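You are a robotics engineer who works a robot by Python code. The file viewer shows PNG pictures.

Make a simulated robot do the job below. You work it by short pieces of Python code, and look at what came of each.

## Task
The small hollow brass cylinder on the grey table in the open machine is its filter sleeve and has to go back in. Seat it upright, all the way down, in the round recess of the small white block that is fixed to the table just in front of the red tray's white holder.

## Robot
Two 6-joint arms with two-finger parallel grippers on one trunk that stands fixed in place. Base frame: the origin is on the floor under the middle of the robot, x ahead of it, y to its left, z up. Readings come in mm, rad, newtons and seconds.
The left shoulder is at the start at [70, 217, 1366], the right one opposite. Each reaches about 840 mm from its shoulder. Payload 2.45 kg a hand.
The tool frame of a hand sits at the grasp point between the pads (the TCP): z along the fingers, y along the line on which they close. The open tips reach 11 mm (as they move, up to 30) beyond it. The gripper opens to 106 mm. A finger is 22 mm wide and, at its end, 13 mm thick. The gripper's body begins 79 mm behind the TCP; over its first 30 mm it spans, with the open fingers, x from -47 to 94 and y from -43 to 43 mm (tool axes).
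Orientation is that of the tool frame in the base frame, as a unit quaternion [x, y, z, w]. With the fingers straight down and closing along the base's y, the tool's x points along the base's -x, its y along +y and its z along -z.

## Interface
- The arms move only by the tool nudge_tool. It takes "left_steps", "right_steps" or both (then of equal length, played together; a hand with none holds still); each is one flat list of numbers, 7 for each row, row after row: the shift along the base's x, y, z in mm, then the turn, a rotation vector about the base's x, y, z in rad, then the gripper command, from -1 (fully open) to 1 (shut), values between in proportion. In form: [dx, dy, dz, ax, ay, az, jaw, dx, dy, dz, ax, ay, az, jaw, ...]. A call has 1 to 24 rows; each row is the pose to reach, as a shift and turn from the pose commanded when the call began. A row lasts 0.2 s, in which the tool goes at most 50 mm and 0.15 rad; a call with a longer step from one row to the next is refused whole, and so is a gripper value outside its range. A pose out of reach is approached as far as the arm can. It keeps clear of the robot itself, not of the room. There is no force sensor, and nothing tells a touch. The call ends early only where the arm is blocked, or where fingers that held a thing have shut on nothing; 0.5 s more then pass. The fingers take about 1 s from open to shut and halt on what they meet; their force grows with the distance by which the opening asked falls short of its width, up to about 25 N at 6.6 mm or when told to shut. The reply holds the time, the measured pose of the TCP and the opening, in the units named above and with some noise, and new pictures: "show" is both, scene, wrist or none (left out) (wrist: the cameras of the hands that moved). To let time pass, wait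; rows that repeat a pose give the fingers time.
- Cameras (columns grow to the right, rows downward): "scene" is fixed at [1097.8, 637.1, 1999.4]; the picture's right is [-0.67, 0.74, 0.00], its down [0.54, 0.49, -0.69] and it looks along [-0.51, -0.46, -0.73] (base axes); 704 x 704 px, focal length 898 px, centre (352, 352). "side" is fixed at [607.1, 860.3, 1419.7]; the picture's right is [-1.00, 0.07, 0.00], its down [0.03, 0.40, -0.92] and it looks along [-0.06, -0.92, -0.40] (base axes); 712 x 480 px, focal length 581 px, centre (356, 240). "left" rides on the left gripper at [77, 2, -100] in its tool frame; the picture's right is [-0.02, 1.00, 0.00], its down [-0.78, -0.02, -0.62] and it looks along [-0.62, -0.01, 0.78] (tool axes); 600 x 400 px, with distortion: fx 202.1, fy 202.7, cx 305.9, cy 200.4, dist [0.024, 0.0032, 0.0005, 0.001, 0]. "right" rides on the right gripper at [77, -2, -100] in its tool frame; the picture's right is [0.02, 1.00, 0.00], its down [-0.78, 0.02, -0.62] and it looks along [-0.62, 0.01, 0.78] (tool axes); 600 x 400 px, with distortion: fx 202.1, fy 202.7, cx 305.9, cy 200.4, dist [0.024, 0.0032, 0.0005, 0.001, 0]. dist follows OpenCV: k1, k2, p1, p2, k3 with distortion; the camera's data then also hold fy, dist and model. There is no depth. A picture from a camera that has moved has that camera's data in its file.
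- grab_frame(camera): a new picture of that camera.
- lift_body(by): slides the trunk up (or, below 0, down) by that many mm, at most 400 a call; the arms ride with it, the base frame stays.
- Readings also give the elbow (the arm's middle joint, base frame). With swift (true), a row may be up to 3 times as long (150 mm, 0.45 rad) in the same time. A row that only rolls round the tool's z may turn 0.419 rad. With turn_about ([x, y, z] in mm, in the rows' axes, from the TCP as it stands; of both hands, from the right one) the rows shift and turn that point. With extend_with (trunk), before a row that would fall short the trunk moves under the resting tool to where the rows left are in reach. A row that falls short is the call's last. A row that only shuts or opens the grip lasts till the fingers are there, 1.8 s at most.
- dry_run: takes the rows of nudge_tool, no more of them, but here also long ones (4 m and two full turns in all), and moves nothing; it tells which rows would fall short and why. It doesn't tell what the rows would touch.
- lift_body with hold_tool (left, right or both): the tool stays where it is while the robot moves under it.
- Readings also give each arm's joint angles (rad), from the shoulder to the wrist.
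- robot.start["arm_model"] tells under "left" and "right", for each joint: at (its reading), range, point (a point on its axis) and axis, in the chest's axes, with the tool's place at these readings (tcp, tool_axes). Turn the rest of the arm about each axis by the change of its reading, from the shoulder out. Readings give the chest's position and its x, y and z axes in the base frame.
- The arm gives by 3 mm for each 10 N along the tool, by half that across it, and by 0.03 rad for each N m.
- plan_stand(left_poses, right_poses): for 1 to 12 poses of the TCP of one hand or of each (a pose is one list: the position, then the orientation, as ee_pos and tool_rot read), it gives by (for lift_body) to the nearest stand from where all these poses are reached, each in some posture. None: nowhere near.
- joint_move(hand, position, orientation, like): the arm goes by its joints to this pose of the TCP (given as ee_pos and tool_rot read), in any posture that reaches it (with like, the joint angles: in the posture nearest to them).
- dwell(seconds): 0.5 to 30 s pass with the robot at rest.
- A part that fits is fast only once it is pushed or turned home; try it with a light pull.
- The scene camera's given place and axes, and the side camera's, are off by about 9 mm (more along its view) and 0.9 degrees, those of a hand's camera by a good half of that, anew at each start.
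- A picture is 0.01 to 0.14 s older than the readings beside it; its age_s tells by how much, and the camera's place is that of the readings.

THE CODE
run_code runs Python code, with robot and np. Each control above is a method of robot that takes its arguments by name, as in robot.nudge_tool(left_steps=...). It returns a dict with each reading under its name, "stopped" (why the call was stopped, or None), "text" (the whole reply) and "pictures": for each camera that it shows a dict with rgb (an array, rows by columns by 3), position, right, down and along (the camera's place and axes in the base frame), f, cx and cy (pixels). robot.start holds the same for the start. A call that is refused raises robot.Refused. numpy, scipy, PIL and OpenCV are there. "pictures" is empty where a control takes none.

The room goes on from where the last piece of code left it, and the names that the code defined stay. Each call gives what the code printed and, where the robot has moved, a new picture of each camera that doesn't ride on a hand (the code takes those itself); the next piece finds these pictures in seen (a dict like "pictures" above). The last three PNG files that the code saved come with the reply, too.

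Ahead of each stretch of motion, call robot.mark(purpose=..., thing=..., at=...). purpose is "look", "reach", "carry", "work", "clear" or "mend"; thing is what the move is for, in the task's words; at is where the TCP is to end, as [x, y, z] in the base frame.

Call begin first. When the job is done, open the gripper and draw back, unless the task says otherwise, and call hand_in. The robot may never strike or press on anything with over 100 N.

Request:
begin()

```text
The code runs in /workdir/runs/start0.
clock: 0.0
left_ee_pos: [641.2, 216.7, 1040.0]
left_tool_rot: [0.001, 1.0, 0.001, -0.001]
left_width: 106.1
left_joint angles: [0.887, 0.0, 0.0, 0.956, -0.002, -1.841, -0.002]
left_elbow: [318.8, 219.0, 1201.2]
right_ee_pos: [308.1, -302.4, 1319.1]
right_tool_rot: [0.0, 1.0, 0.0, 0.0]
right_width: 106.1
right_joint angles: [0.454, 2.117, 0.0, 2.32, 2.265, -1.573, 0.62]
right_elbow: [30.2, -470.6, 1517.8]
trunk travel left (down, up): [-838.0, 102.0]
chest position: [3.3, -1.2, 1365.6]
chest axes: [[1.0, 0.0, -0.0027], [0.0, 1.0, 0.0007], [0.0027, -0.0007, 1.0]]
at 0 s; pictures: scene, side
```

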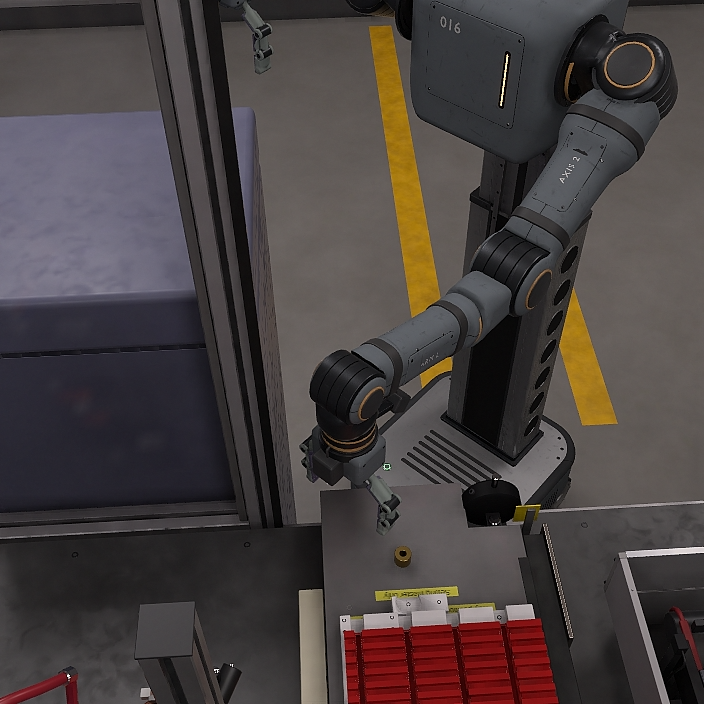

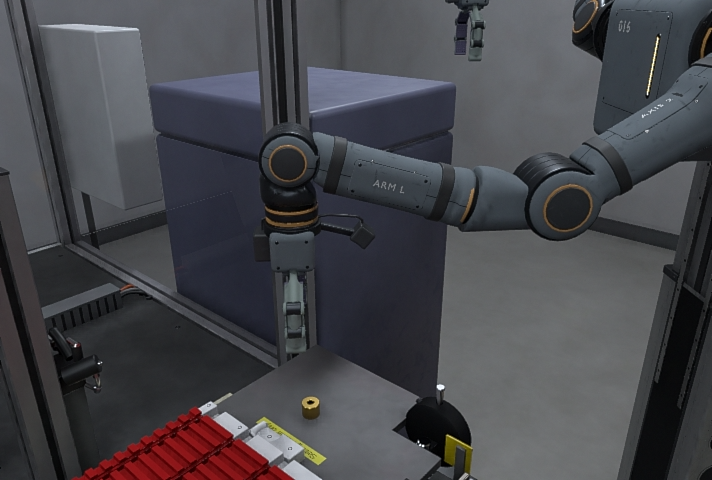

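```python
from PIL import Image
import cv2
print(robot.start.keys())
print(robot.start['arm_model'])
P=robot.start['pictures']
for k,v in P.items(): print(k,{a:b for a,b in v.items() if a!='rgb'})
def crop(p,box,s,name):
    im=Image.fromarray(p['rgb']).crop(box); im=im.resize((im.width*s,im.height*s),Image.BICUBIC); im.save(name)
crop(P['scene'],(350,520,490,640),7,'a.png')
crop(P['side'],(230,380,350,480),8,'b.png')
r=robot.grab_frame(camera='left')
L0=r['pictures']['left']
print({a:b for a,b in L0.items() if a!='rgb'})
crop(L0,(0,0,600,400),2,'c.png')
```

```text
dict_keys(['stopped', 'text', 'clock', 'left_ee_pos', 'left_tool_rot', 'left_width', 'left_joint angles', 'left_elbow', 'right_ee_pos', 'right_tool_rot', 'right_width', 'right_joint angles', 'right_elbow', 'trunk travel left (down, up)', 'chest position', 'chest axes', 'pictures', 'arm_model'])
{'left': {'at': [0.88628, -0.00052, 0.0, 0.95661, -0.00105, -1.84097, -0.00087], 'range': [[-1.15192, 2.96706], [-0.40143, 2.56563], [0.0, 0.0], [0.03491, 2.51327], [-2.86234, 2.86234], [-2.00713, 0.95993], [-3.00197, 3.00197]], 'point': [[66.3, 148.7, 0.5], [66.3, 217.7, 0.5], [135.6, 217.6, -55.8], [316.0, 217.4, -164.1], [423.3, 217.4, -164.6], [634.3, 217.4, -105.1], [634.5, 217.4, -160.1]], 'axis': [[0.0, -1.0, 0.0007], [0.6302, 0.0006, 0.7764], [0.0, 0.0, 0.0], [-0.0004, -1.0, 0.0011], [-0.9625, 0.0001, -0.2713], [-0.0001, -1.0, 0.0001], [-0.0045, 0.0001, 1.0]], 'slides': [False, False, False, False, False, False, False], 'tcp': [635.3, 217.3, -322.1], 'tool_axes': [[-1.0, 0.0011, -0.0045], [0.0011, 1.0, -0.0001], [0.0045, -0.0001, -1.0]]}, 'right': {'at': [0.45448, 2.11778, 0.0, 2.31919, 2.26474, -1.57237, 0.62029], 'range': [[-1.15192, 2.96706], [-0.40143, 2.56563], [0.0, 0.0], [0.03491, 2.51327], [-2.86234, 2.86234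], [-2.00713, 0.95993], [-3.00197, 3.00197]], 'point': [[66.3, -146.6, 0.7], [66.3, -215.7, 0.8], [45.8, -291.9, 42.5], [24.4, -469.7, 152.9], [121.5, -428.3, 172.5], [299.9, -300.8, 173.7], [300.2, -300.9, 118.7]], 'axis': [[0.0, -1.0, 0.0007], [-0.8972, -0.0003, -0.4415], [0.0, 0.0, 0.0], [-0.3771, 0.5208, 0.7659], [0.8138, 0.5812, 0.0055], [0.5811, -0.8138, 0.0044], [0.0058, -0.0013, -1.0]], 'slides': [False, False, False, False, False, False, False], 'tcp': [301.1, -301.1, -43.3], 'tool_axes': [[-1.0, 0.0001, -0.0058], [0.0002, 1.0, -0.0013], [0.0058, -0.0013, -1.0]]}}
scene {'position': array([1097.8,  637.1, 1999.4]), 'right': array([-0.671 ,  0.7414,  0.    ]), 'down': array([ 0.5402,  0.4889, -0.685 ]), 'along': array([-0.5079, -0.4597, -0.7285]), 'f': 898.5, 'cx': 352.0, 'cy': 352.0, 'age_s': 0.051}
right {'position': array([ 231.7, -304.2, 1420. ]), 'right': array([-2.130e-02,  9.998e-01,  5.000e-04]), 'down': array([0.7829, 0.0164, 0.6218]), 'along': array([ 0.6217,  0.0137, -0.7831]), 'f': 202.1, 'cx': 305.9, 'cy': 200.4, 'fy': 202.7, 'dist': array([0.024 , 0.0032, 0.0005, 0.001 , 0.    ]), 'model': 'radial', 'age_s': 0.025}
left {'position': array([ 565.1,  218.6, 1140.7]), 'right': array([0.0243, 0.9997, 0.0021]), 'down': array([ 0.7845, -0.0204,  0.6197]), 'along': array([ 0.6196, -0.0135, -0.7848]), 'f': 202.1, 'cx': 305.9, 'cy': 200.4, 'fy': 202.7, 'dist': array([0.024 , 0.0032, 0.0005, 0.001 , 0.    ]), 'model': 'radial', 'age_s': 0.017}
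side {'position': array([ 607.1,  860.3, 1419.7]), 'right': array([-0.9976,  0.0695,  0.    ]), 'down': array([ 0.0275,  0.3951, -0.9182]), 'along': array([-0.0638, -0.916 , -0.396 ]), 'f': 580.9, 'cx': 356.0, 'cy': 240.0, 'age_s': 0.081}
{'position': array([ 565.1,  218.6, 1140.7]), 'right': array([0.0243, 0.9997, 0.0021]), 'down': array([ 0.7845, -0.0204,  0.6197]), 'along': array([ 0.6196, -0.0135, -0.7848]), 'f': 202.1, 'cx': 305.9, 'cy': 200.4, 'fy': 202.7, 'dist': array([0.024 , 0.0032, 0.0005, 0.001 , 0.    ]), 'model': 'radial', 'age_s': 0.017}
at 0 s; pictures: a.png, b.png, c.png
```

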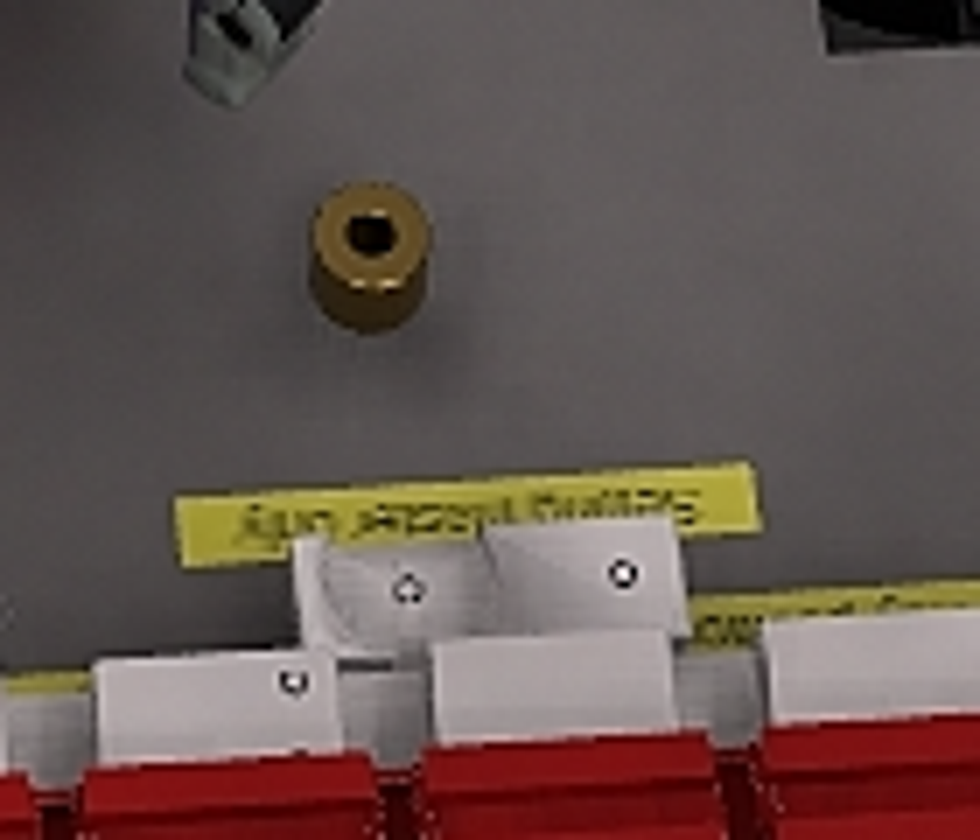

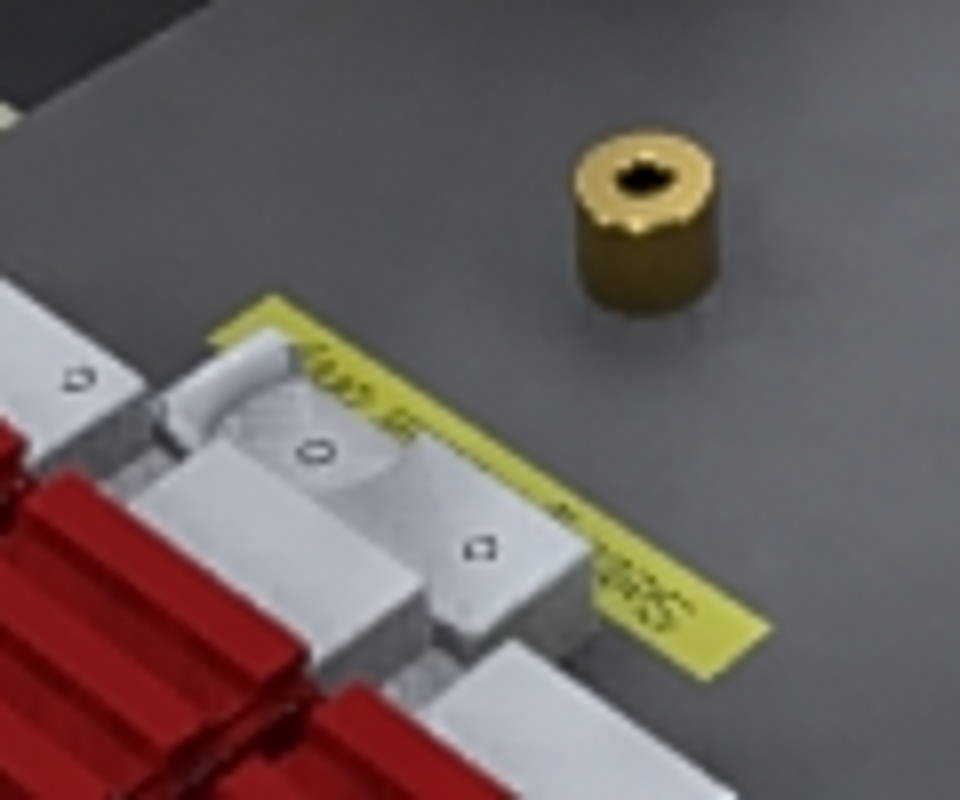

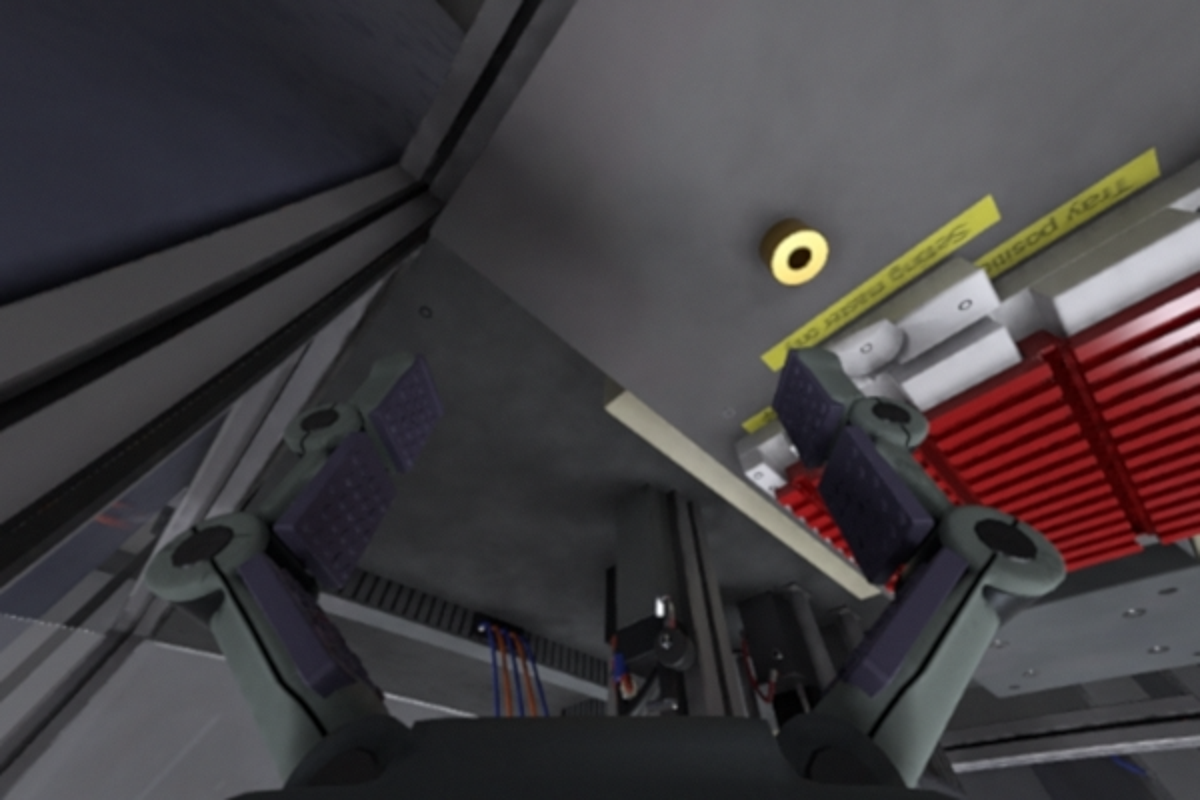

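```python
from scipy.spatial.transform import Rotation as Rot
from scipy.optimize import least_squares
np.set_printoptions(precision=2,suppress=True)
def avg(cam,n=6):
    ps=[robot.grab_frame(camera=cam) for i in range(n)]
    p=dict(ps[-1]['pictures'][cam]); p['rgb']=np.mean([q['pictures'][cam]['rgb'].astype(float) for q in ps],0).round().astype(np.uint8)
    for k in ['position','right','down','along']: p[k]=np.mean([q['pictures'][cam][k] for q in ps],0)
    p['last']={k:v for k,v in ps[-1].items() if k!='pictures'}
    return p
def K(p): return np.array([[p['f'],0,p['cx']],[0,p.get('fy',p['f']),p['cy']],[0,0,1]])
def Rm(p): return np.array([p['right'],p['down'],p['along']])
def ray(p,uv):
    x=cv2.undistortPoints(np.array([[uv]],float),K(p),np.array(p.get('dist',np.zeros(5)),float))[0,0]
    d=Rm(p).T@np.array([x[0],x[1],1]); return d/np.linalg.norm(d)
def proj(p,X):
    X=np.atleast_2d(np.array(X,float)); c=(X-p['position'])@Rm(p).T
    return cv2.projectPoints(c,np.zeros(3),np.zeros(3),K(p),np.array(p.get('dist',np.zeros(5)),float))[0][:,0]
def tri(obs):
    A=np.zeros((3,3));b=np.zeros(3)
    for p,uv in obs:
        d=ray(p,uv);M=np.eye(3)-np.outer(d,d);A+=M;b+=M@p['position']
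    X=np.linalg.solve(A,b); return X,[proj(p,X)[0]-uv for p,uv in obs]
def onz(p,uv,z):
    d=ray(p,uv); return p['position']+d*(z-p['position'][2])/d[2]
S0=avg('scene');D0=avg('side');L0=avg('left')
print(L0['last'])
crop(S0,(370,535,470,635),10,'a.png')
crop(D0,(235,385,335,475),10,'b.png')
crop(L0,(370,90,520,220),8,'c.png')
```

```text
{'stopped': None, 'text': 'taken', 'taken': ''}
at 0 s; pictures: a.png, b.png, c.png
```

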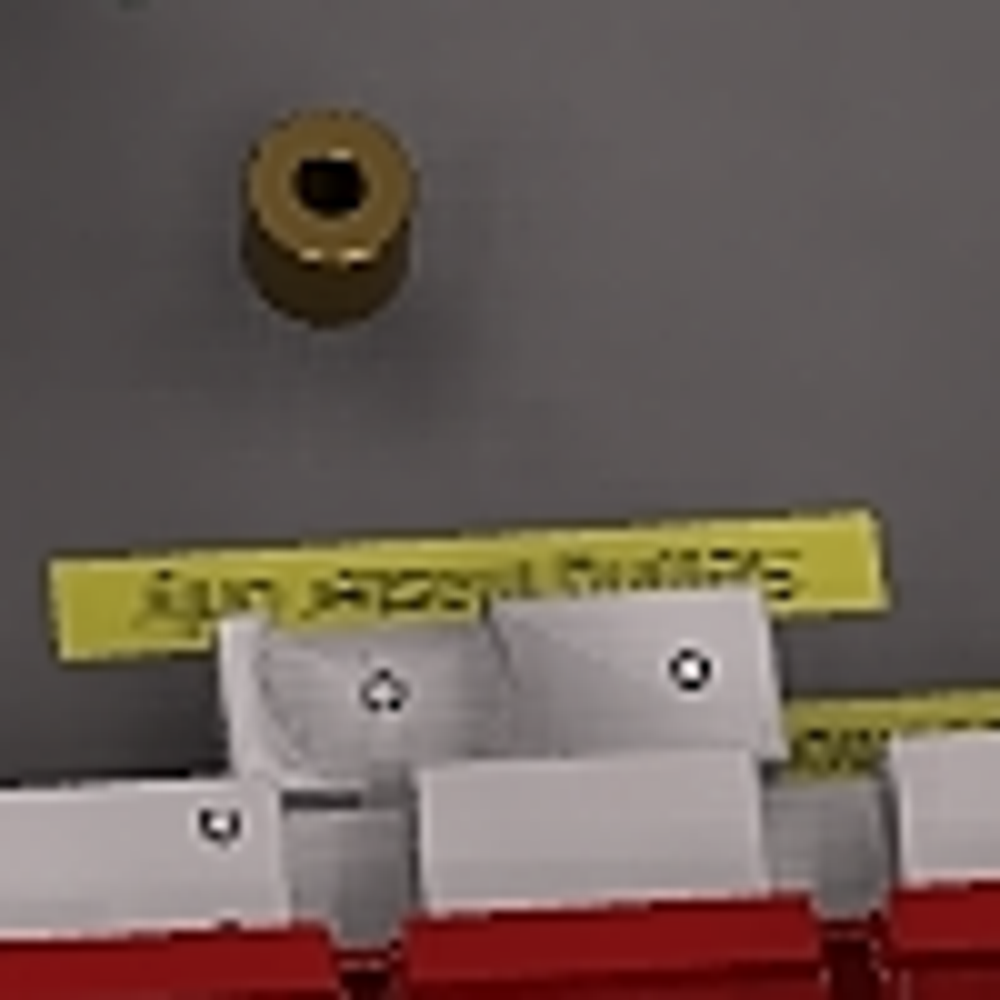

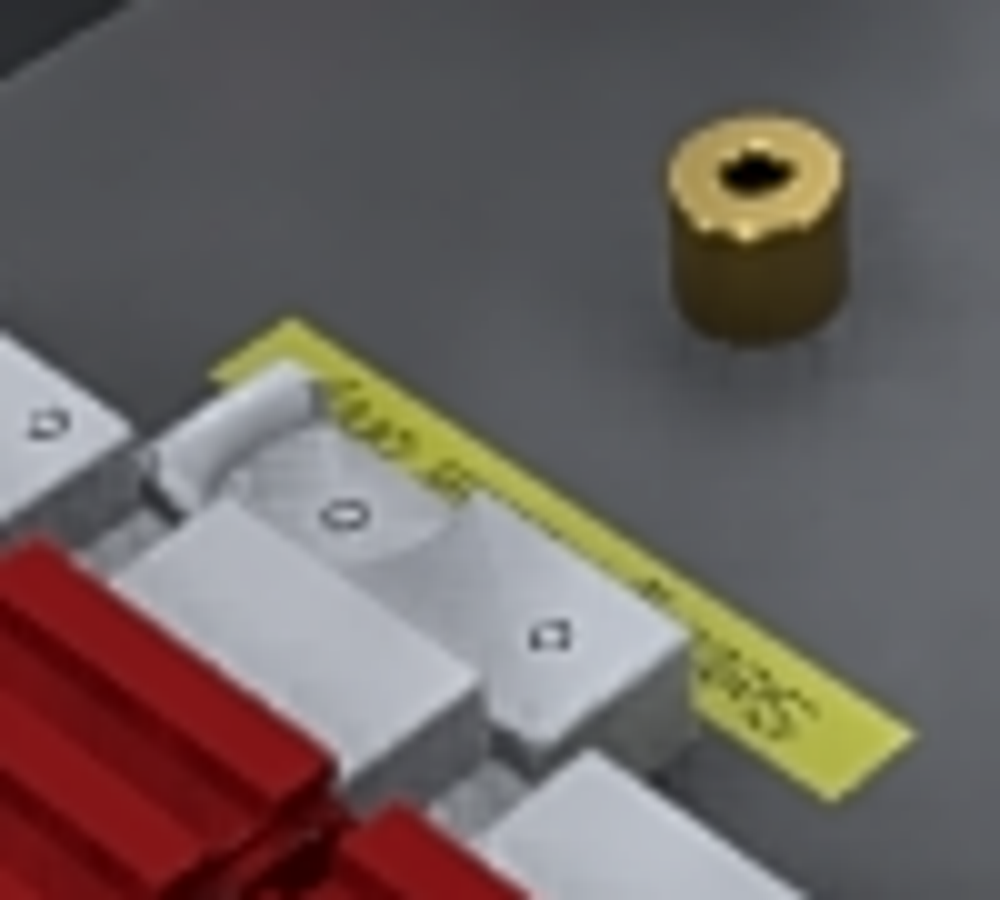

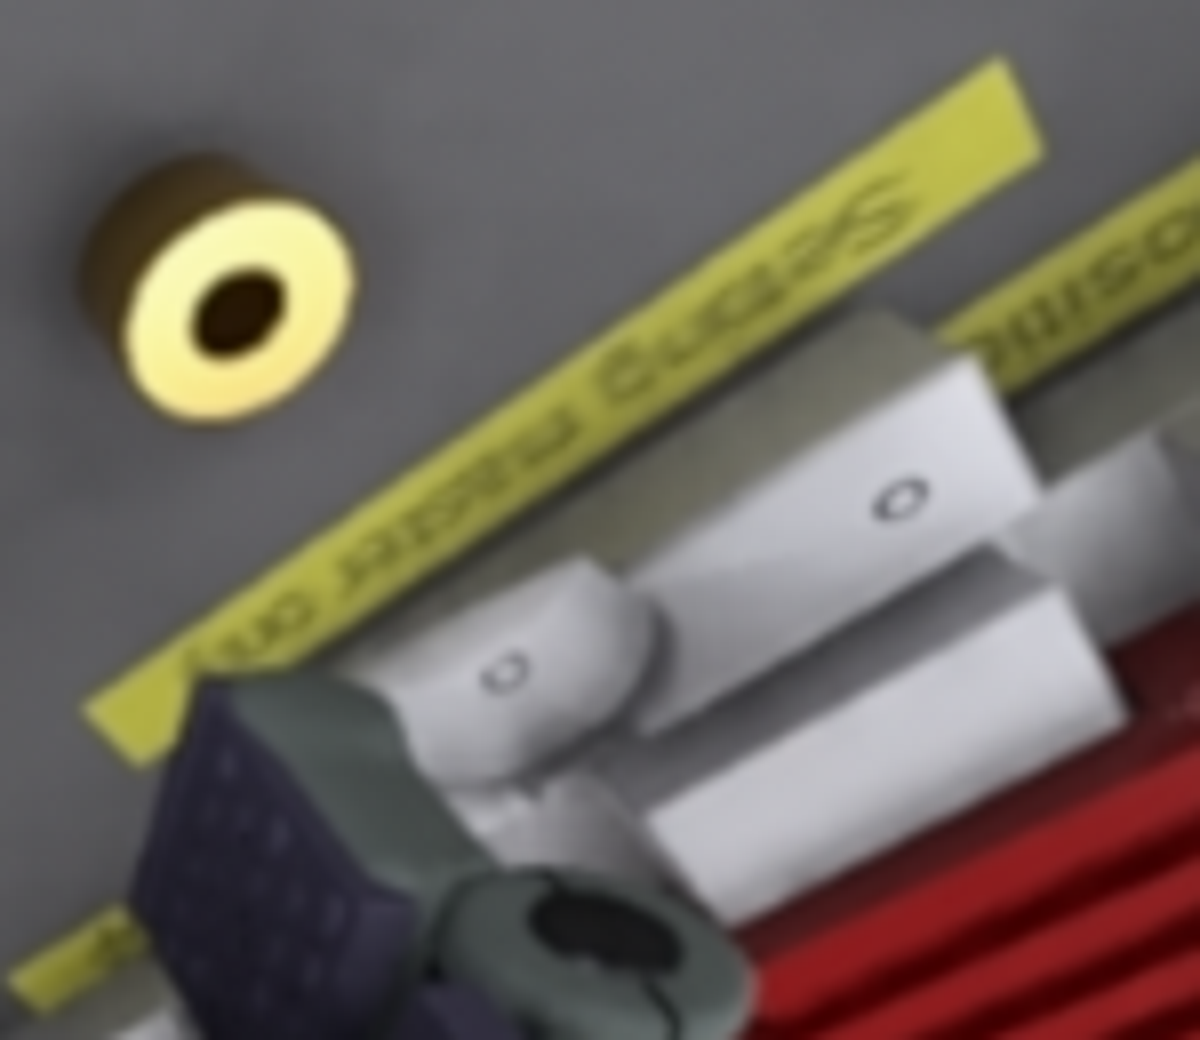

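```python
def cs(u,v): return np.array([370+u/10,535+v/10])
def cd(u,v): return np.array([235+u/10,385+v/10])
def cl(u,v): return np.array([370+u/8-.5,90+v/8-.5])
pts={'top':[(330,184),(756,174),(239,312)],
'rs':[(384,691),(346,515),(505,672)],
'bs':[(689,668),(551,635),(901,499)],
'lA':[(50,561),(294,316),(83,709)],
'lB':[(60,661),(208,376),(138,769)],
'lC':[(876,509),(917,735),(1001,56)],
'lD':[(889,607),(835,802),(1045,152)],
'bc':[(757,587),(692,636),(968,353)],
'hc':[(752,748),(480,677),(1057,587)]}
for k,(a,b,c) in pts.items():
    X,e=tri([(S0,cs(*a)),(D0,cd(*b)),(L0,cl(*c))]); print(k,X,e)
views={'S0':('scene',S0),'D0':('side',D0),'L0':('left',L0)}
OBS=[]
for k,(a,b,c) in pts.items():
    OBS+= [(k,'S0',cs(*a),.3),(k,'D0',cd(*b),.3),(k,'L0',cl(*c),.3)]
def corr(p,e):
    q=dict(p);R=Rm(p)
    q['position']=p['position']+R.T@e[:3]
    R2=Rot.from_rotvec(e[3:]).as_matrix()@R
    q['right'],q['down'],q['along']=R2; return q
cams=['scene','side','left']
sig={'scene':[5,5,8,.009,.009,.009],'side':[5,5,8,.009,.009,.009],'left':[3,3,4,.005,.005,.005]}
def BA(OBS,extra=None):
    names=sorted({o[0] for o in OBS})
    x0=[np.zeros(18)]
    for n in names:
        ob=[(views[v][1],uv) for k,v,uv,s in OBS if k==n]
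        x0.append(tri(ob)[0] if len(ob)>1 else onz(*ob[0],930))
    x0=np.concatenate(x0)
    def un(x): return {c:x[6*i:6*i+6]*sig[c] for i,c in enumerate(cams)},{n:x[18+3*i:21+3*i] for i,n in enumerate(names)}
    def f(x):
        E,X=un(x); V={v:corr(p,E[c]) for v,(c,p) in views.items()}
        r=[(proj(V[v],X[k])[0]-uv)/s for k,v,uv,s in OBS]+[x[:18]]
        r.append(np.array([X[k][2]-X['lA'][2] for k in ['lB','lC','lD']])/.2)
        if extra: r.append(extra(E,X,V))
        return np.concatenate(r)
    s=least_squares(f,x0); C=np.linalg.inv(s.jac.T@s.jac); sd=np.sqrt(np.diag(C))
    E,X=un(s.x)
    print('cost',2*s.cost,len(s.fun)-len(x0))
    for c in cams: print(c,E[c][:3],np.degrees(E[c][3:]))
    for i,n in enumerate(names): print(n,X[n],sd[18+3*i:21+3*i])
    return E,X,s
E,X,s=BA(OBS)
```

```text
top [617.8  290.86 976.78] [array([ 0.17, 11.43]), array([  3.48, -10.57]), array([-0.29, -6.83])]
rs [663.83 337.79 969.8 ] [array([-0.22, 11.04]), array([  3.77, -11.32]), array([ 1.29, -5.76])]
bs [639.67 365.98 976.92] [array([-0.17, 11.36]), array([  3.87, -11.65]), array([ 2.04, -6.61])]
lA [673.79 292.51 960.21] [array([ 0.07, 10.65]), array([  3.36, -10.6 ]), array([ 0.37, -5.2 ])]
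lB [683.21 302.06 959.99] [array([-0.14, 10.59]), array([  3.41, -10.8 ]), array([ 0.77, -5.24])]
lC [600.56 366.19 960.79] [array([-0.35, 12.09]), array([  3.85, -11.7 ]), array([ 3.17, -8.56])]
lD [609.75 375.48 960.78] [array([-0.25, 11.84]), array([  3.76, -11.75]), array([ 3.11, -7.96])]
bc [624.79 365.45 975.41] [array([ 0.1 , 11.49]), array([  3.67, -11.68]), array([ 1.9 , -7.16])]
hc [646.29 379.94 984.54] [array([-0.36, 11.33]), array([  3.96, -11.85]), array([ 2.72, -6.76])]
cost 19.43364282371065 30
scene [0.88 2.03 2.47] [ 0.75 -0.07 -0.93]
side [-0.5  -5.25 -4.49] [-0.55 -0.04 -0.1 ]
left [-0.26 -0.9   1.53] [-0.19 -0.17  0.16]
bc [629.47 366.6  974.14] [2.98 2.82 3.84]
bs [644.5  367.03 975.56] [2.99 2.82 3.83]
hc [651.25 380.99 983.11] [2.98 2.82 3.79]
lA [678.64 293.19 959.18] [3.11 2.84 3.94]
lB [688.19 302.7  959.12] [3.12 2.84 3.94]
lC [605.35 367.05 959.2 ] [2.98 2.85 3.94]
lD [614.54 376.37 959.18] [2.99 2.85 3.93]
rs [668.81 338.62 968.54] [3.04 2.81 3.88]
top [622.19 291.95 976.22] [3.01 2.81 3.89]
at 0 s; pictures: none, as the robot has not moved
```

```python
def jaw(w): return 1-2*w/106.
def path(d,rot,j0,j1,n):
    rows=[]
    for i in range(1,n+1):
        t=i/n; s=0.5*t+0.5*(3*t*t-2*t**3)
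        rows+=list(np.array(d,float)*s)+list(np.array(rot,float)*s)+[j0+(j1-j0)*min(1,t*1.3)]
    return [float(v) for v in rows]
def show(r):
    print({k:r[k] for k in r if k.startswith('left') or k in('stopped','clock','chest position')})
R0=Rot.from_quat(robot.start['left_tool_rot'])
Rg=Rot.from_euler('z',np.radians(44.9))*Rot.from_quat([0,1,0,0])
tgt=np.array([622.2,292,1027.])
rows=path(tgt-np.array(robot.start['left_ee_pos']),(Rg*R0.inv()).as_rotvec(),-1,jaw(38),8)
print(robot.dry_run(left_steps=rows)['text'])
print(robot.plan_stand(left_poses=[[622,292,995]+list(Rg.as_quat()),[669,339,1005]+list(Rg.as_quat())])['text'])
```

```text
every row is in reach
by: None
at 0 s; pictures: scene, side
```

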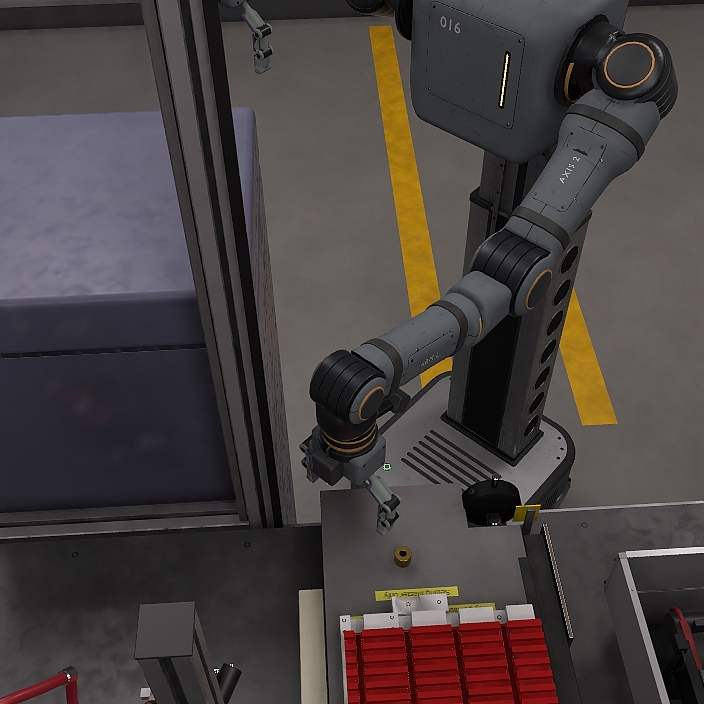

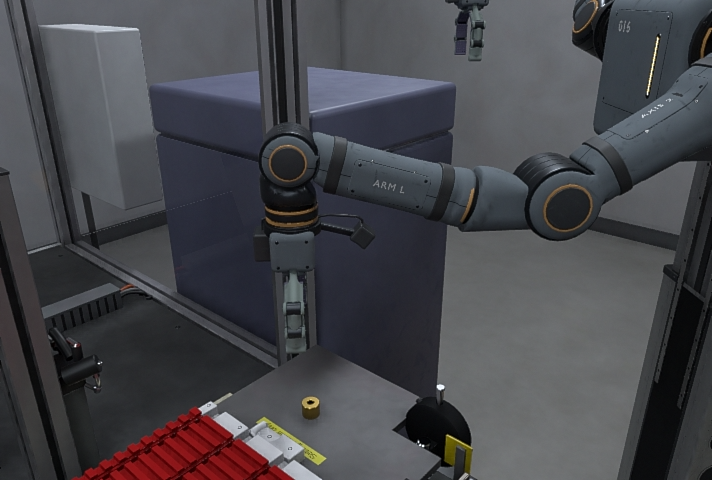

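```python
p0=np.array(robot.start['left_ee_pos']); rv=(Rg*R0.inv()).as_rotvec(); print(rv,Rg.as_quat())
W=[[622,292,1027],[622,292,993],[622,292,1025],[669,339,1025],[669,339,1000]]
rr=[]
for w in W: rr+=list(np.array(w)-p0)+list(rv)+[0.2]
print(robot.dry_run(left_steps=[float(v) for v in rr])['text'])
for w in W: print(w,robot.plan_stand(left_poses=[w+[float(v) for v in Rg.as_quat()]])['text'])
```

```text
[-0.   -0.    0.79] [-0.38  0.92  0.    0.  ]
left hand would fall short: row 5 (row 5: the arm is stretched; short by 9.0 mm and 0.0 rad; the last pose is in reach with the trunk moved by -50.0 mm; with extend_with the robot looks for a place from which the rows are in reach)
[622, 292, 1027] by: 0.0
[622, 292, 993] by: -100.0
[622, 292, 1025] by: 0.0
[669, 339, 1025] by: None
[669, 339, 1000] by: None
at 0 s; pictures: scene, side
```

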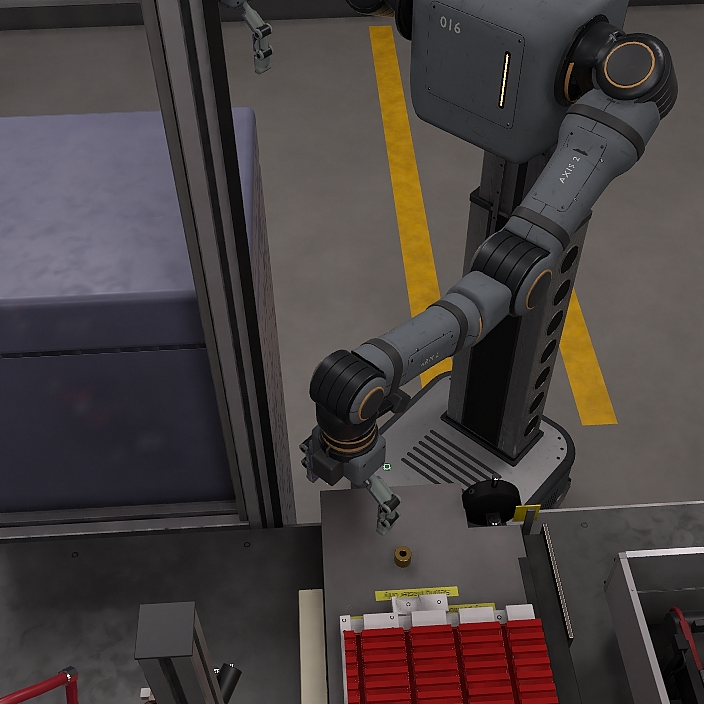

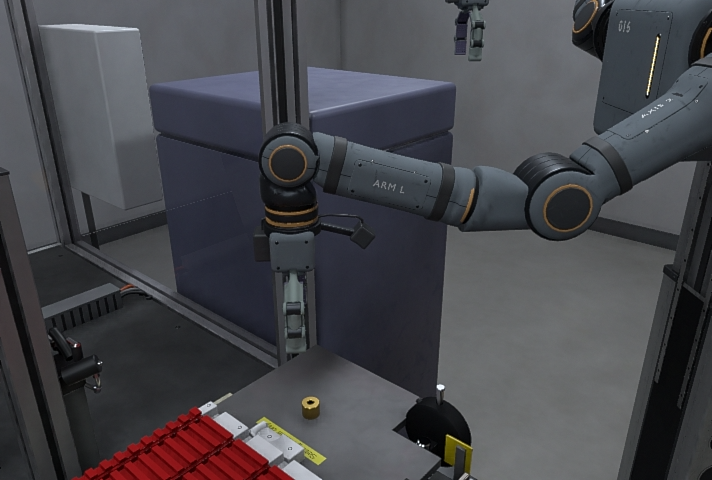

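```python
M=robot.start['arm_model']['left']
CA=np.array(robot.start['chest axes']).T; CP=np.array(robot.start['chest position'])
def fk(q,cp=CP,ca=CA):
    R=np.eye(3);t=np.zeros(3)
    for i in range(7):
        a=np.array(M['axis'][i]);
        if np.linalg.norm(a)<.5: continue
        Ri=Rot.from_rotvec(a/np.linalg.norm(a)*(q[i]-M['at'][i])).as_matrix();p=np.array(M['point'][i])
        t=t+R@(p-Ri@p);R=R@Ri
    return cp+ca@(R@np.array(M['tcp'])+t), ca@R@np.array(M['tool_axes']).T
print(fk(robot.start['left_joint angles']))
idx=[0,1,3,4,5,6]
def ik(p,Rt,dz):
    def f(x):
        q=np.zeros(7);q[idx]=x;a,B=fk(q,CP+[0,0,dz])
        return np.r_[a-p,200*Rot.from_matrix(B@Rt.as_matrix().T).as_rotvec()]
    rg=np.array(M['range'])[idx]
    s=least_squares(f,np.array(M['at'])[idx],bounds=(rg[:,0],rg[:,1]));return s.x,np.linalg.norm(s.fun)
for dz in [0,-40,-60,-80,-100,-130]:
    print(dz)
    for w in W[:2]+W[3:]+[[673,343,1000]]: print('  ',w,*ik(np.array(w),Rg,dz))
```

```text
(array([ 637.86,  216.86, 1042.15]), array([[-1.,  0.,  0.],
       [ 0.,  1.,  0.],
       [-0.,  0., -1.]]))
0
   [622, 292, 1027] [ 0.82  0.15  1.02  0.11 -1.84  0.7 ] 2.3751205381867827e-13
   [622, 292, 993] [ 0.8   0.15  0.95  0.11 -1.75  0.7 ] 3.6602038127457804e-13
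   [669, 339, 1025] [ 1.27  0.2   0.19  0.06 -1.46  0.59] 0.9644677062231154
   [669, 339, 1000] [ 1.22  0.2   0.19  0.07 -1.4   0.59] 4.721460319113856
   [673, 343, 1000] [ 1.22  0.2   0.19  0.07 -1.39  0.58] 7.892316656007547
-40
   [622, 292, 1027] [ 0.86  0.16  1.07  0.11 -1.93  0.7 ] 2.082342388182619e-13
   [622, 292, 993] [ 0.82  0.15  1.03  0.11 -1.85  0.7 ] 2.833728299425751e-13
   [669, 339, 1025] [ 1.19  0.21  0.45  0.08 -1.65  0.6 ] 3.6556166393637016e-13
   [669, 339, 1000] [ 1.22  0.2   0.32  0.07 -1.55  0.59] 3.4840675704517267e-13
   [673, 343, 1000] [ 1.29  0.2   0.19  0.06 -1.48  0.58] 2.2260326190780777
-60
   [622, 292, 1027] [ 0.88  0.16  1.09  0.11 -1.98  0.7 ] 1.7877187796602894e-11
   [622, 292, 993] [ 0.84  0.16  1.05  0.11 -1.9   0.7 ] 7.580448977023159e-14
   [669, 339, 1025] [ 1.2   0.21  0.51  0.08 -1.71  0.6 ] 7.401255144482971e-12
   [669, 339, 1000] [ 1.19  0.2   0.43  0.08 -1.63  0.6 ] 2.6182829697411964e-13
   [673, 343, 1000] [ 1.32  0.21  0.19  0.05 -1.52  0.58] 0.05767327703841377
-80
   [622, 292, 1027] [ 0.92  0.16  1.09  0.11 -2.01  0.7 ] 3.452550937374552
   [622, 292, 993] [ 0.87  0.16  1.08  0.11 -1.95  0.7 ] 3.3429630798073507e-14
   [669, 339, 1025] [ 1.21  0.21  0.54  0.07 -1.76  0.6 ] 9.378477962717128e-13
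   [669, 339, 1000] [ 1.19  0.21  0.49  0.08 -1.69  0.6 ] 1.680739241272926e-11
   [673, 343, 1000] [ 1.26  0.21  0.37  0.06 -1.64  0.59] 2.820880897089858e-13
-100
   [622, 292, 1027] [ 0.96  0.16  1.06  0.11 -2.01  0.7 ] 13.074846684810169
   [622, 292, 993] [ 0.89  0.16  1.1   0.11 -1.99  0.7 ] 2.3016184869056083e-13
   [669, 339, 1025] [ 1.23  0.21  0.56  0.07 -1.8   0.6 ] 4.820283343092079e-13
   [669, 339, 1000] [ 1.21  0.21  0.53  0.08 -1.75  0.6 ] 3.314306451500254e-13
   [673, 343, 1000] [ 1.26  0.21  0.43  0.06 -1.7   0.59] 2.6928697764364357e-13
-130
   [622, 292, 1027] [ 1.06  0.16  0.97  0.09 -2.01  0.69] 26.152866656329497
   [622, 292, 993] [ 0.95  0.16  1.07  0.11 -2.01  0.7 ] 11.197400969661647
   [669, 339, 1025] [ 1.28  0.21  0.57  0.06 -1.85  0.6 ] 9.271653473136133e-13
   [669, 339, 1000] [ 1.24  0.21  0.56  0.07 -1.81  0.6 ] 2.877429184955255e-13
   [673, 343, 1000] [ 1.29  0.21  0.47  0.06 -1.76  0.59] 1.3478305736998657e-13
at 0 s; pictures: none, as the robot has not moved
```

```python
print(tri([(S0,np.array([253.,108])),(D0,np.array([455.,85]))]))
for dz in [-65,-70]:
    for w in [p0,[622,292,1025]]: print(dz,w,*ik(np.array(w),Rg,dz))
```

```text
(array([ 326.58, -270.96, 1259.92]), [array([-4.82,  8.  ]), array([ 5.61, -5.1 ])])
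-65 [ 641.2  216.7 1040. ] [ 0.98  0.    0.99  0.   -1.97  0.78] 2.7069281487066686e-13
-65 [622, 292, 1025] [ 0.89  0.16  1.09  0.11 -1.99  0.7 ] 2.360458833682873e-13
-70 [ 641.2  216.7 1040. ] [ 0.98  0.    1.    0.   -1.98  0.78] 2.3185920686829755e-13
-70 [622, 292, 1025] [ 0.9   0.16  1.1   0.11 -2.    0.7 ] 5.557846941738688e-10
at 0 s; pictures: none, as the robot has not moved
```

```python
Sc=corr(S0,E['scene']);Dc=corr(D0,E['side'])
print(tri([(Sc,np.array([253.,108])),(Dc,np.array([455.,85]))]))
ML=M; M=robot.start['arm_model']['right']
for dz in [0,-35,-65,-80]:
    print(dz,*ik(np.array(robot.start['right_ee_pos']),Rot.from_quat([0,1,0,0]),dz))
M=ML
```

```text
(array([ 344.06, -229.32, 1275.15]), [array([-0.9 ,  1.38]), array([ 1.03, -0.94])])
0 [ 0.43  2.15  2.31  2.27 -1.54  0.6 ] 3.581246401879645e-13
-35 [ 0.43  2.37  2.23  2.45 -1.5   0.44] 2.903002088496476e-13
-65 [ 0.43  2.5   2.16  2.57 -1.51  0.34] 1.9340215746793305e-13
-80 [ 0.42  2.56  2.12  2.62 -1.53  0.29] 1.0434057563645206e-13
at 0 s; pictures: none, as the robot has not moved
```

```python
tgt=np.array([622.2,292,1025.])
robot.mark(purpose='reach',thing='brass filter sleeve',at=[622,292,997])
r=robot.lift_body(by=-65,hold_tool='both'); print(r['text'])
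if r['stopped'] is None:
    rows=path(tgt-np.array(r['left_ee_pos']),(Rg*Rot.from_quat(r['left_tool_rot']).inv()).as_rotvec(),-1,jaw(38),8)
    d=robot.dry_run(left_steps=rows)['text']; print(d)
    if 'every row' in d:
        r=robot.nudge_tool(left_steps=rows); print(r['text'])
        r1=r
        S1=avg('scene');D1=avg('side');L1=avg('left')
        crop(S1,(340,480,480,640),6,'a.png')
        crop(D1,(235,340,375,475),7,'b.png')
        crop(L1,(0,0,600,400),2,'c.png')
```

```text
clock: 1.7
left_ee_pos: [640.9, 215.2, 1040.4]
left_tool_rot: [0.001, 1.0, 0.001, -0.001]
left_width: 106.1
left_joint angles: [0.96, -0.002, 0.0, 1.025, -0.002, -1.984, 0.0]
left_elbow: [331.6, 216.6, 1156.3]
right_ee_pos: [307.6, -304.3, 1319.1]
right_tool_rot: [0.0, 1.0, 0.001, 0.0]
right_width: 106.1
right_joint angles: [0.447, 2.482, 0.0, 2.169, 2.555, -1.525, 0.353]
right_elbow: [-5.9, -397.1, 1527.3]
trunk travel left (down, up): [-773.0, 167.0]
chest position: [2.4, 0.2, 1302.5]
chest axes: [[1.0, 0.0, -0.0027], [0.0, 1.0, 0.0007], [0.0027, -0.0007, 1.0]]
every row is in reach
clock: 4.4
left_ee_pos: [621.3, 292.0, 1025.2]
left_tool_rot: [-0.382, 0.924, 0.0, 0.0]
left_width: 38.2
left_joint angles: [0.874, 0.166, 0.0, 1.121, 0.12, -1.997, 0.705]
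left_elbow: [312.0, 267.4, 1138.8]
right_ee_pos: [307.9, -304.0, 1318.6]
right_tool_rot: [0.0, 1.0, 0.0, 0.0]
right_width: 106.1
right_joint angles: [0.447, 2.48, 0.0, 2.169, 2.553, -1.525, 0.354]
right_elbow: [-5.9, -397.1, 1527.3]
left joints allow a turn about the tool's z of: [3.665, -2.269]
trunk travel left (down, up): [-773.0, 167.0]
chest position: [4.0, -0.7, 1302.6]
chest axes: [[1.0, 0.0, -0.0026], [0.0, 1.0, 0.0003], [0.0026, -0.0003, 1.0]]
at 4 s; pictures: scene, side, a.png, b.png, c.png
```

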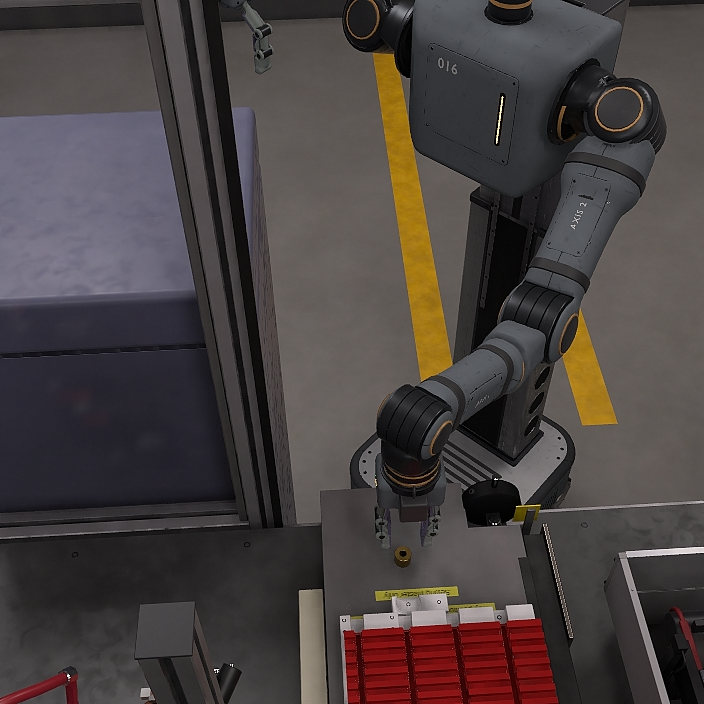

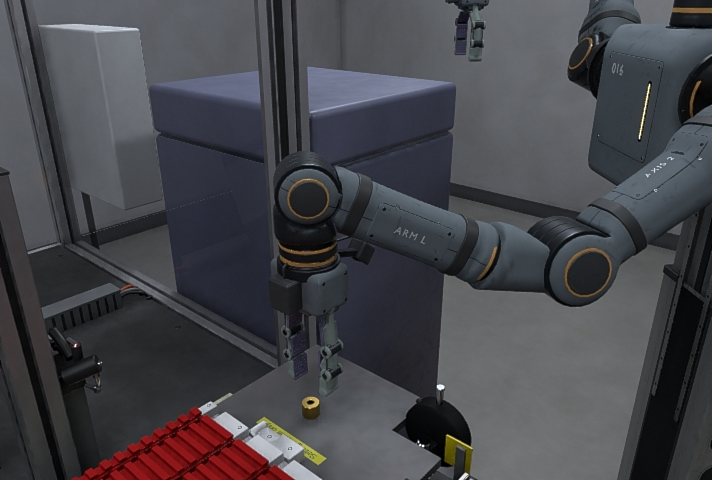

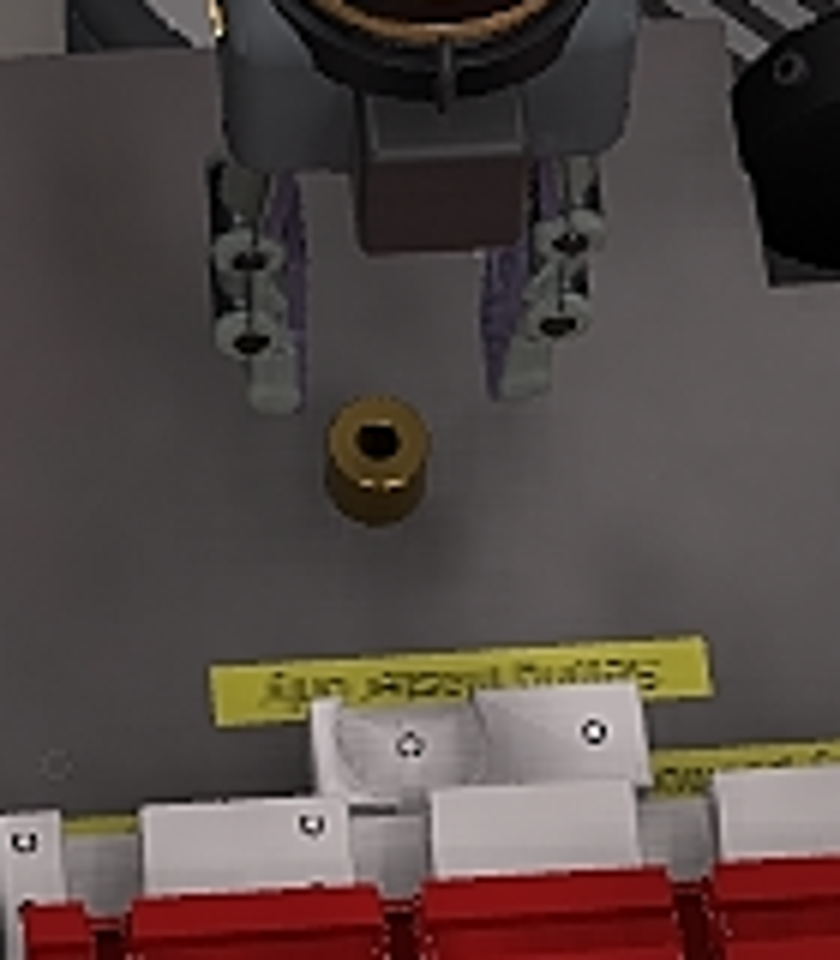

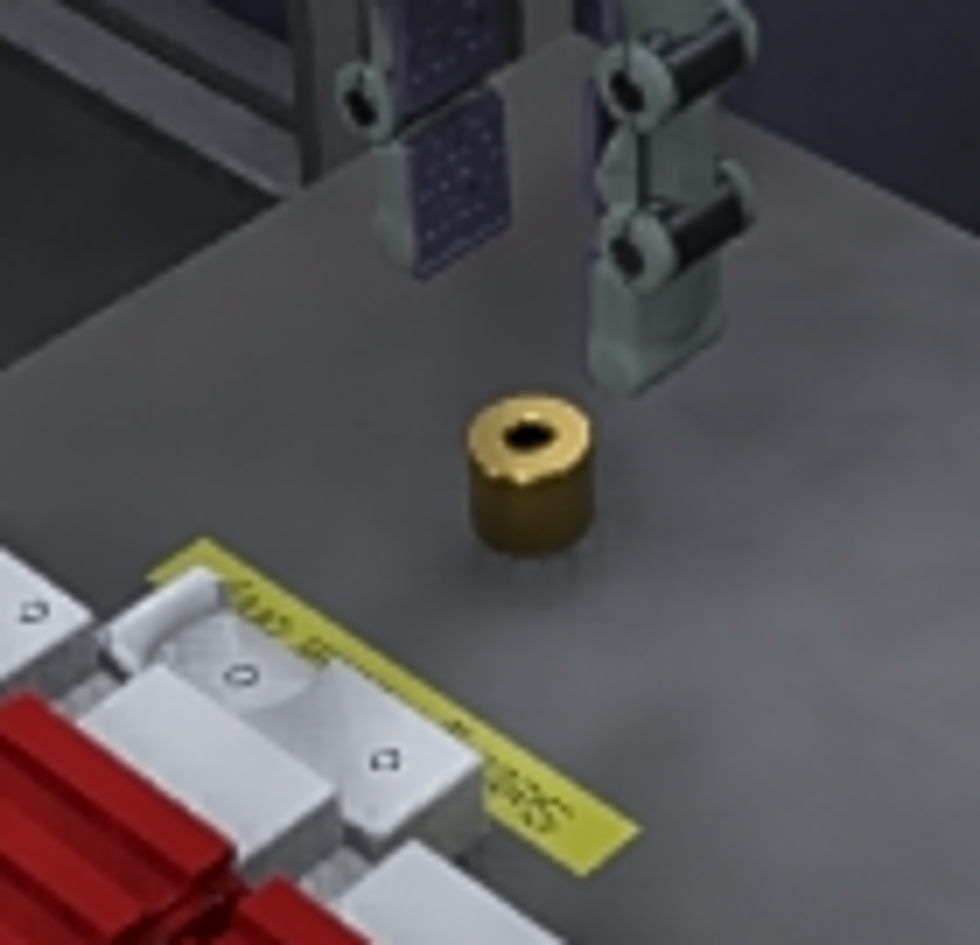

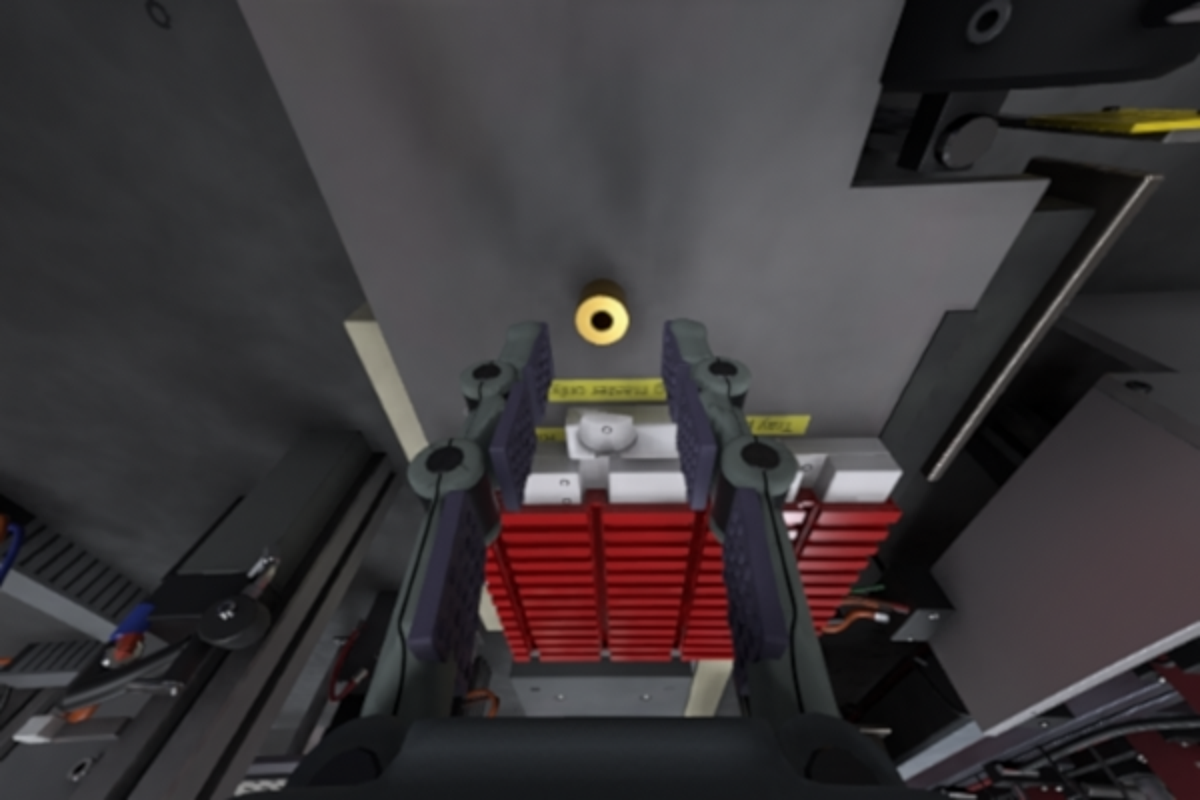

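```python
crop(L1,(240,130,370,260),8,'a.png')
crop(D1,(280,345,350,425),13,'b.png')
crop(S1,(368,510,448,575),13,'c.png')
print({a:b for a,b in L1.items() if a!='rgb'})
```

```text
{'position': array([ 566.4,  241.4, 1126.3]), 'right': array([-0.69,  0.72, -0.  ]), 'down': array([0.57, 0.54, 0.62]), 'along': array([ 0.45,  0.43, -0.79]), 'f': 202.1, 'cx': 305.9, 'cy': 200.4, 'fy': 202.7, 'dist': array([0.02, 0.  , 0.  , 0.  , 0.  ]), 'model': 'radial', 'age_s': 0.024, 'last': {'stopped': None, 'text': 'taken', 'taken': ''}}
at 4 s; pictures: a.png, b.png, c.png
```

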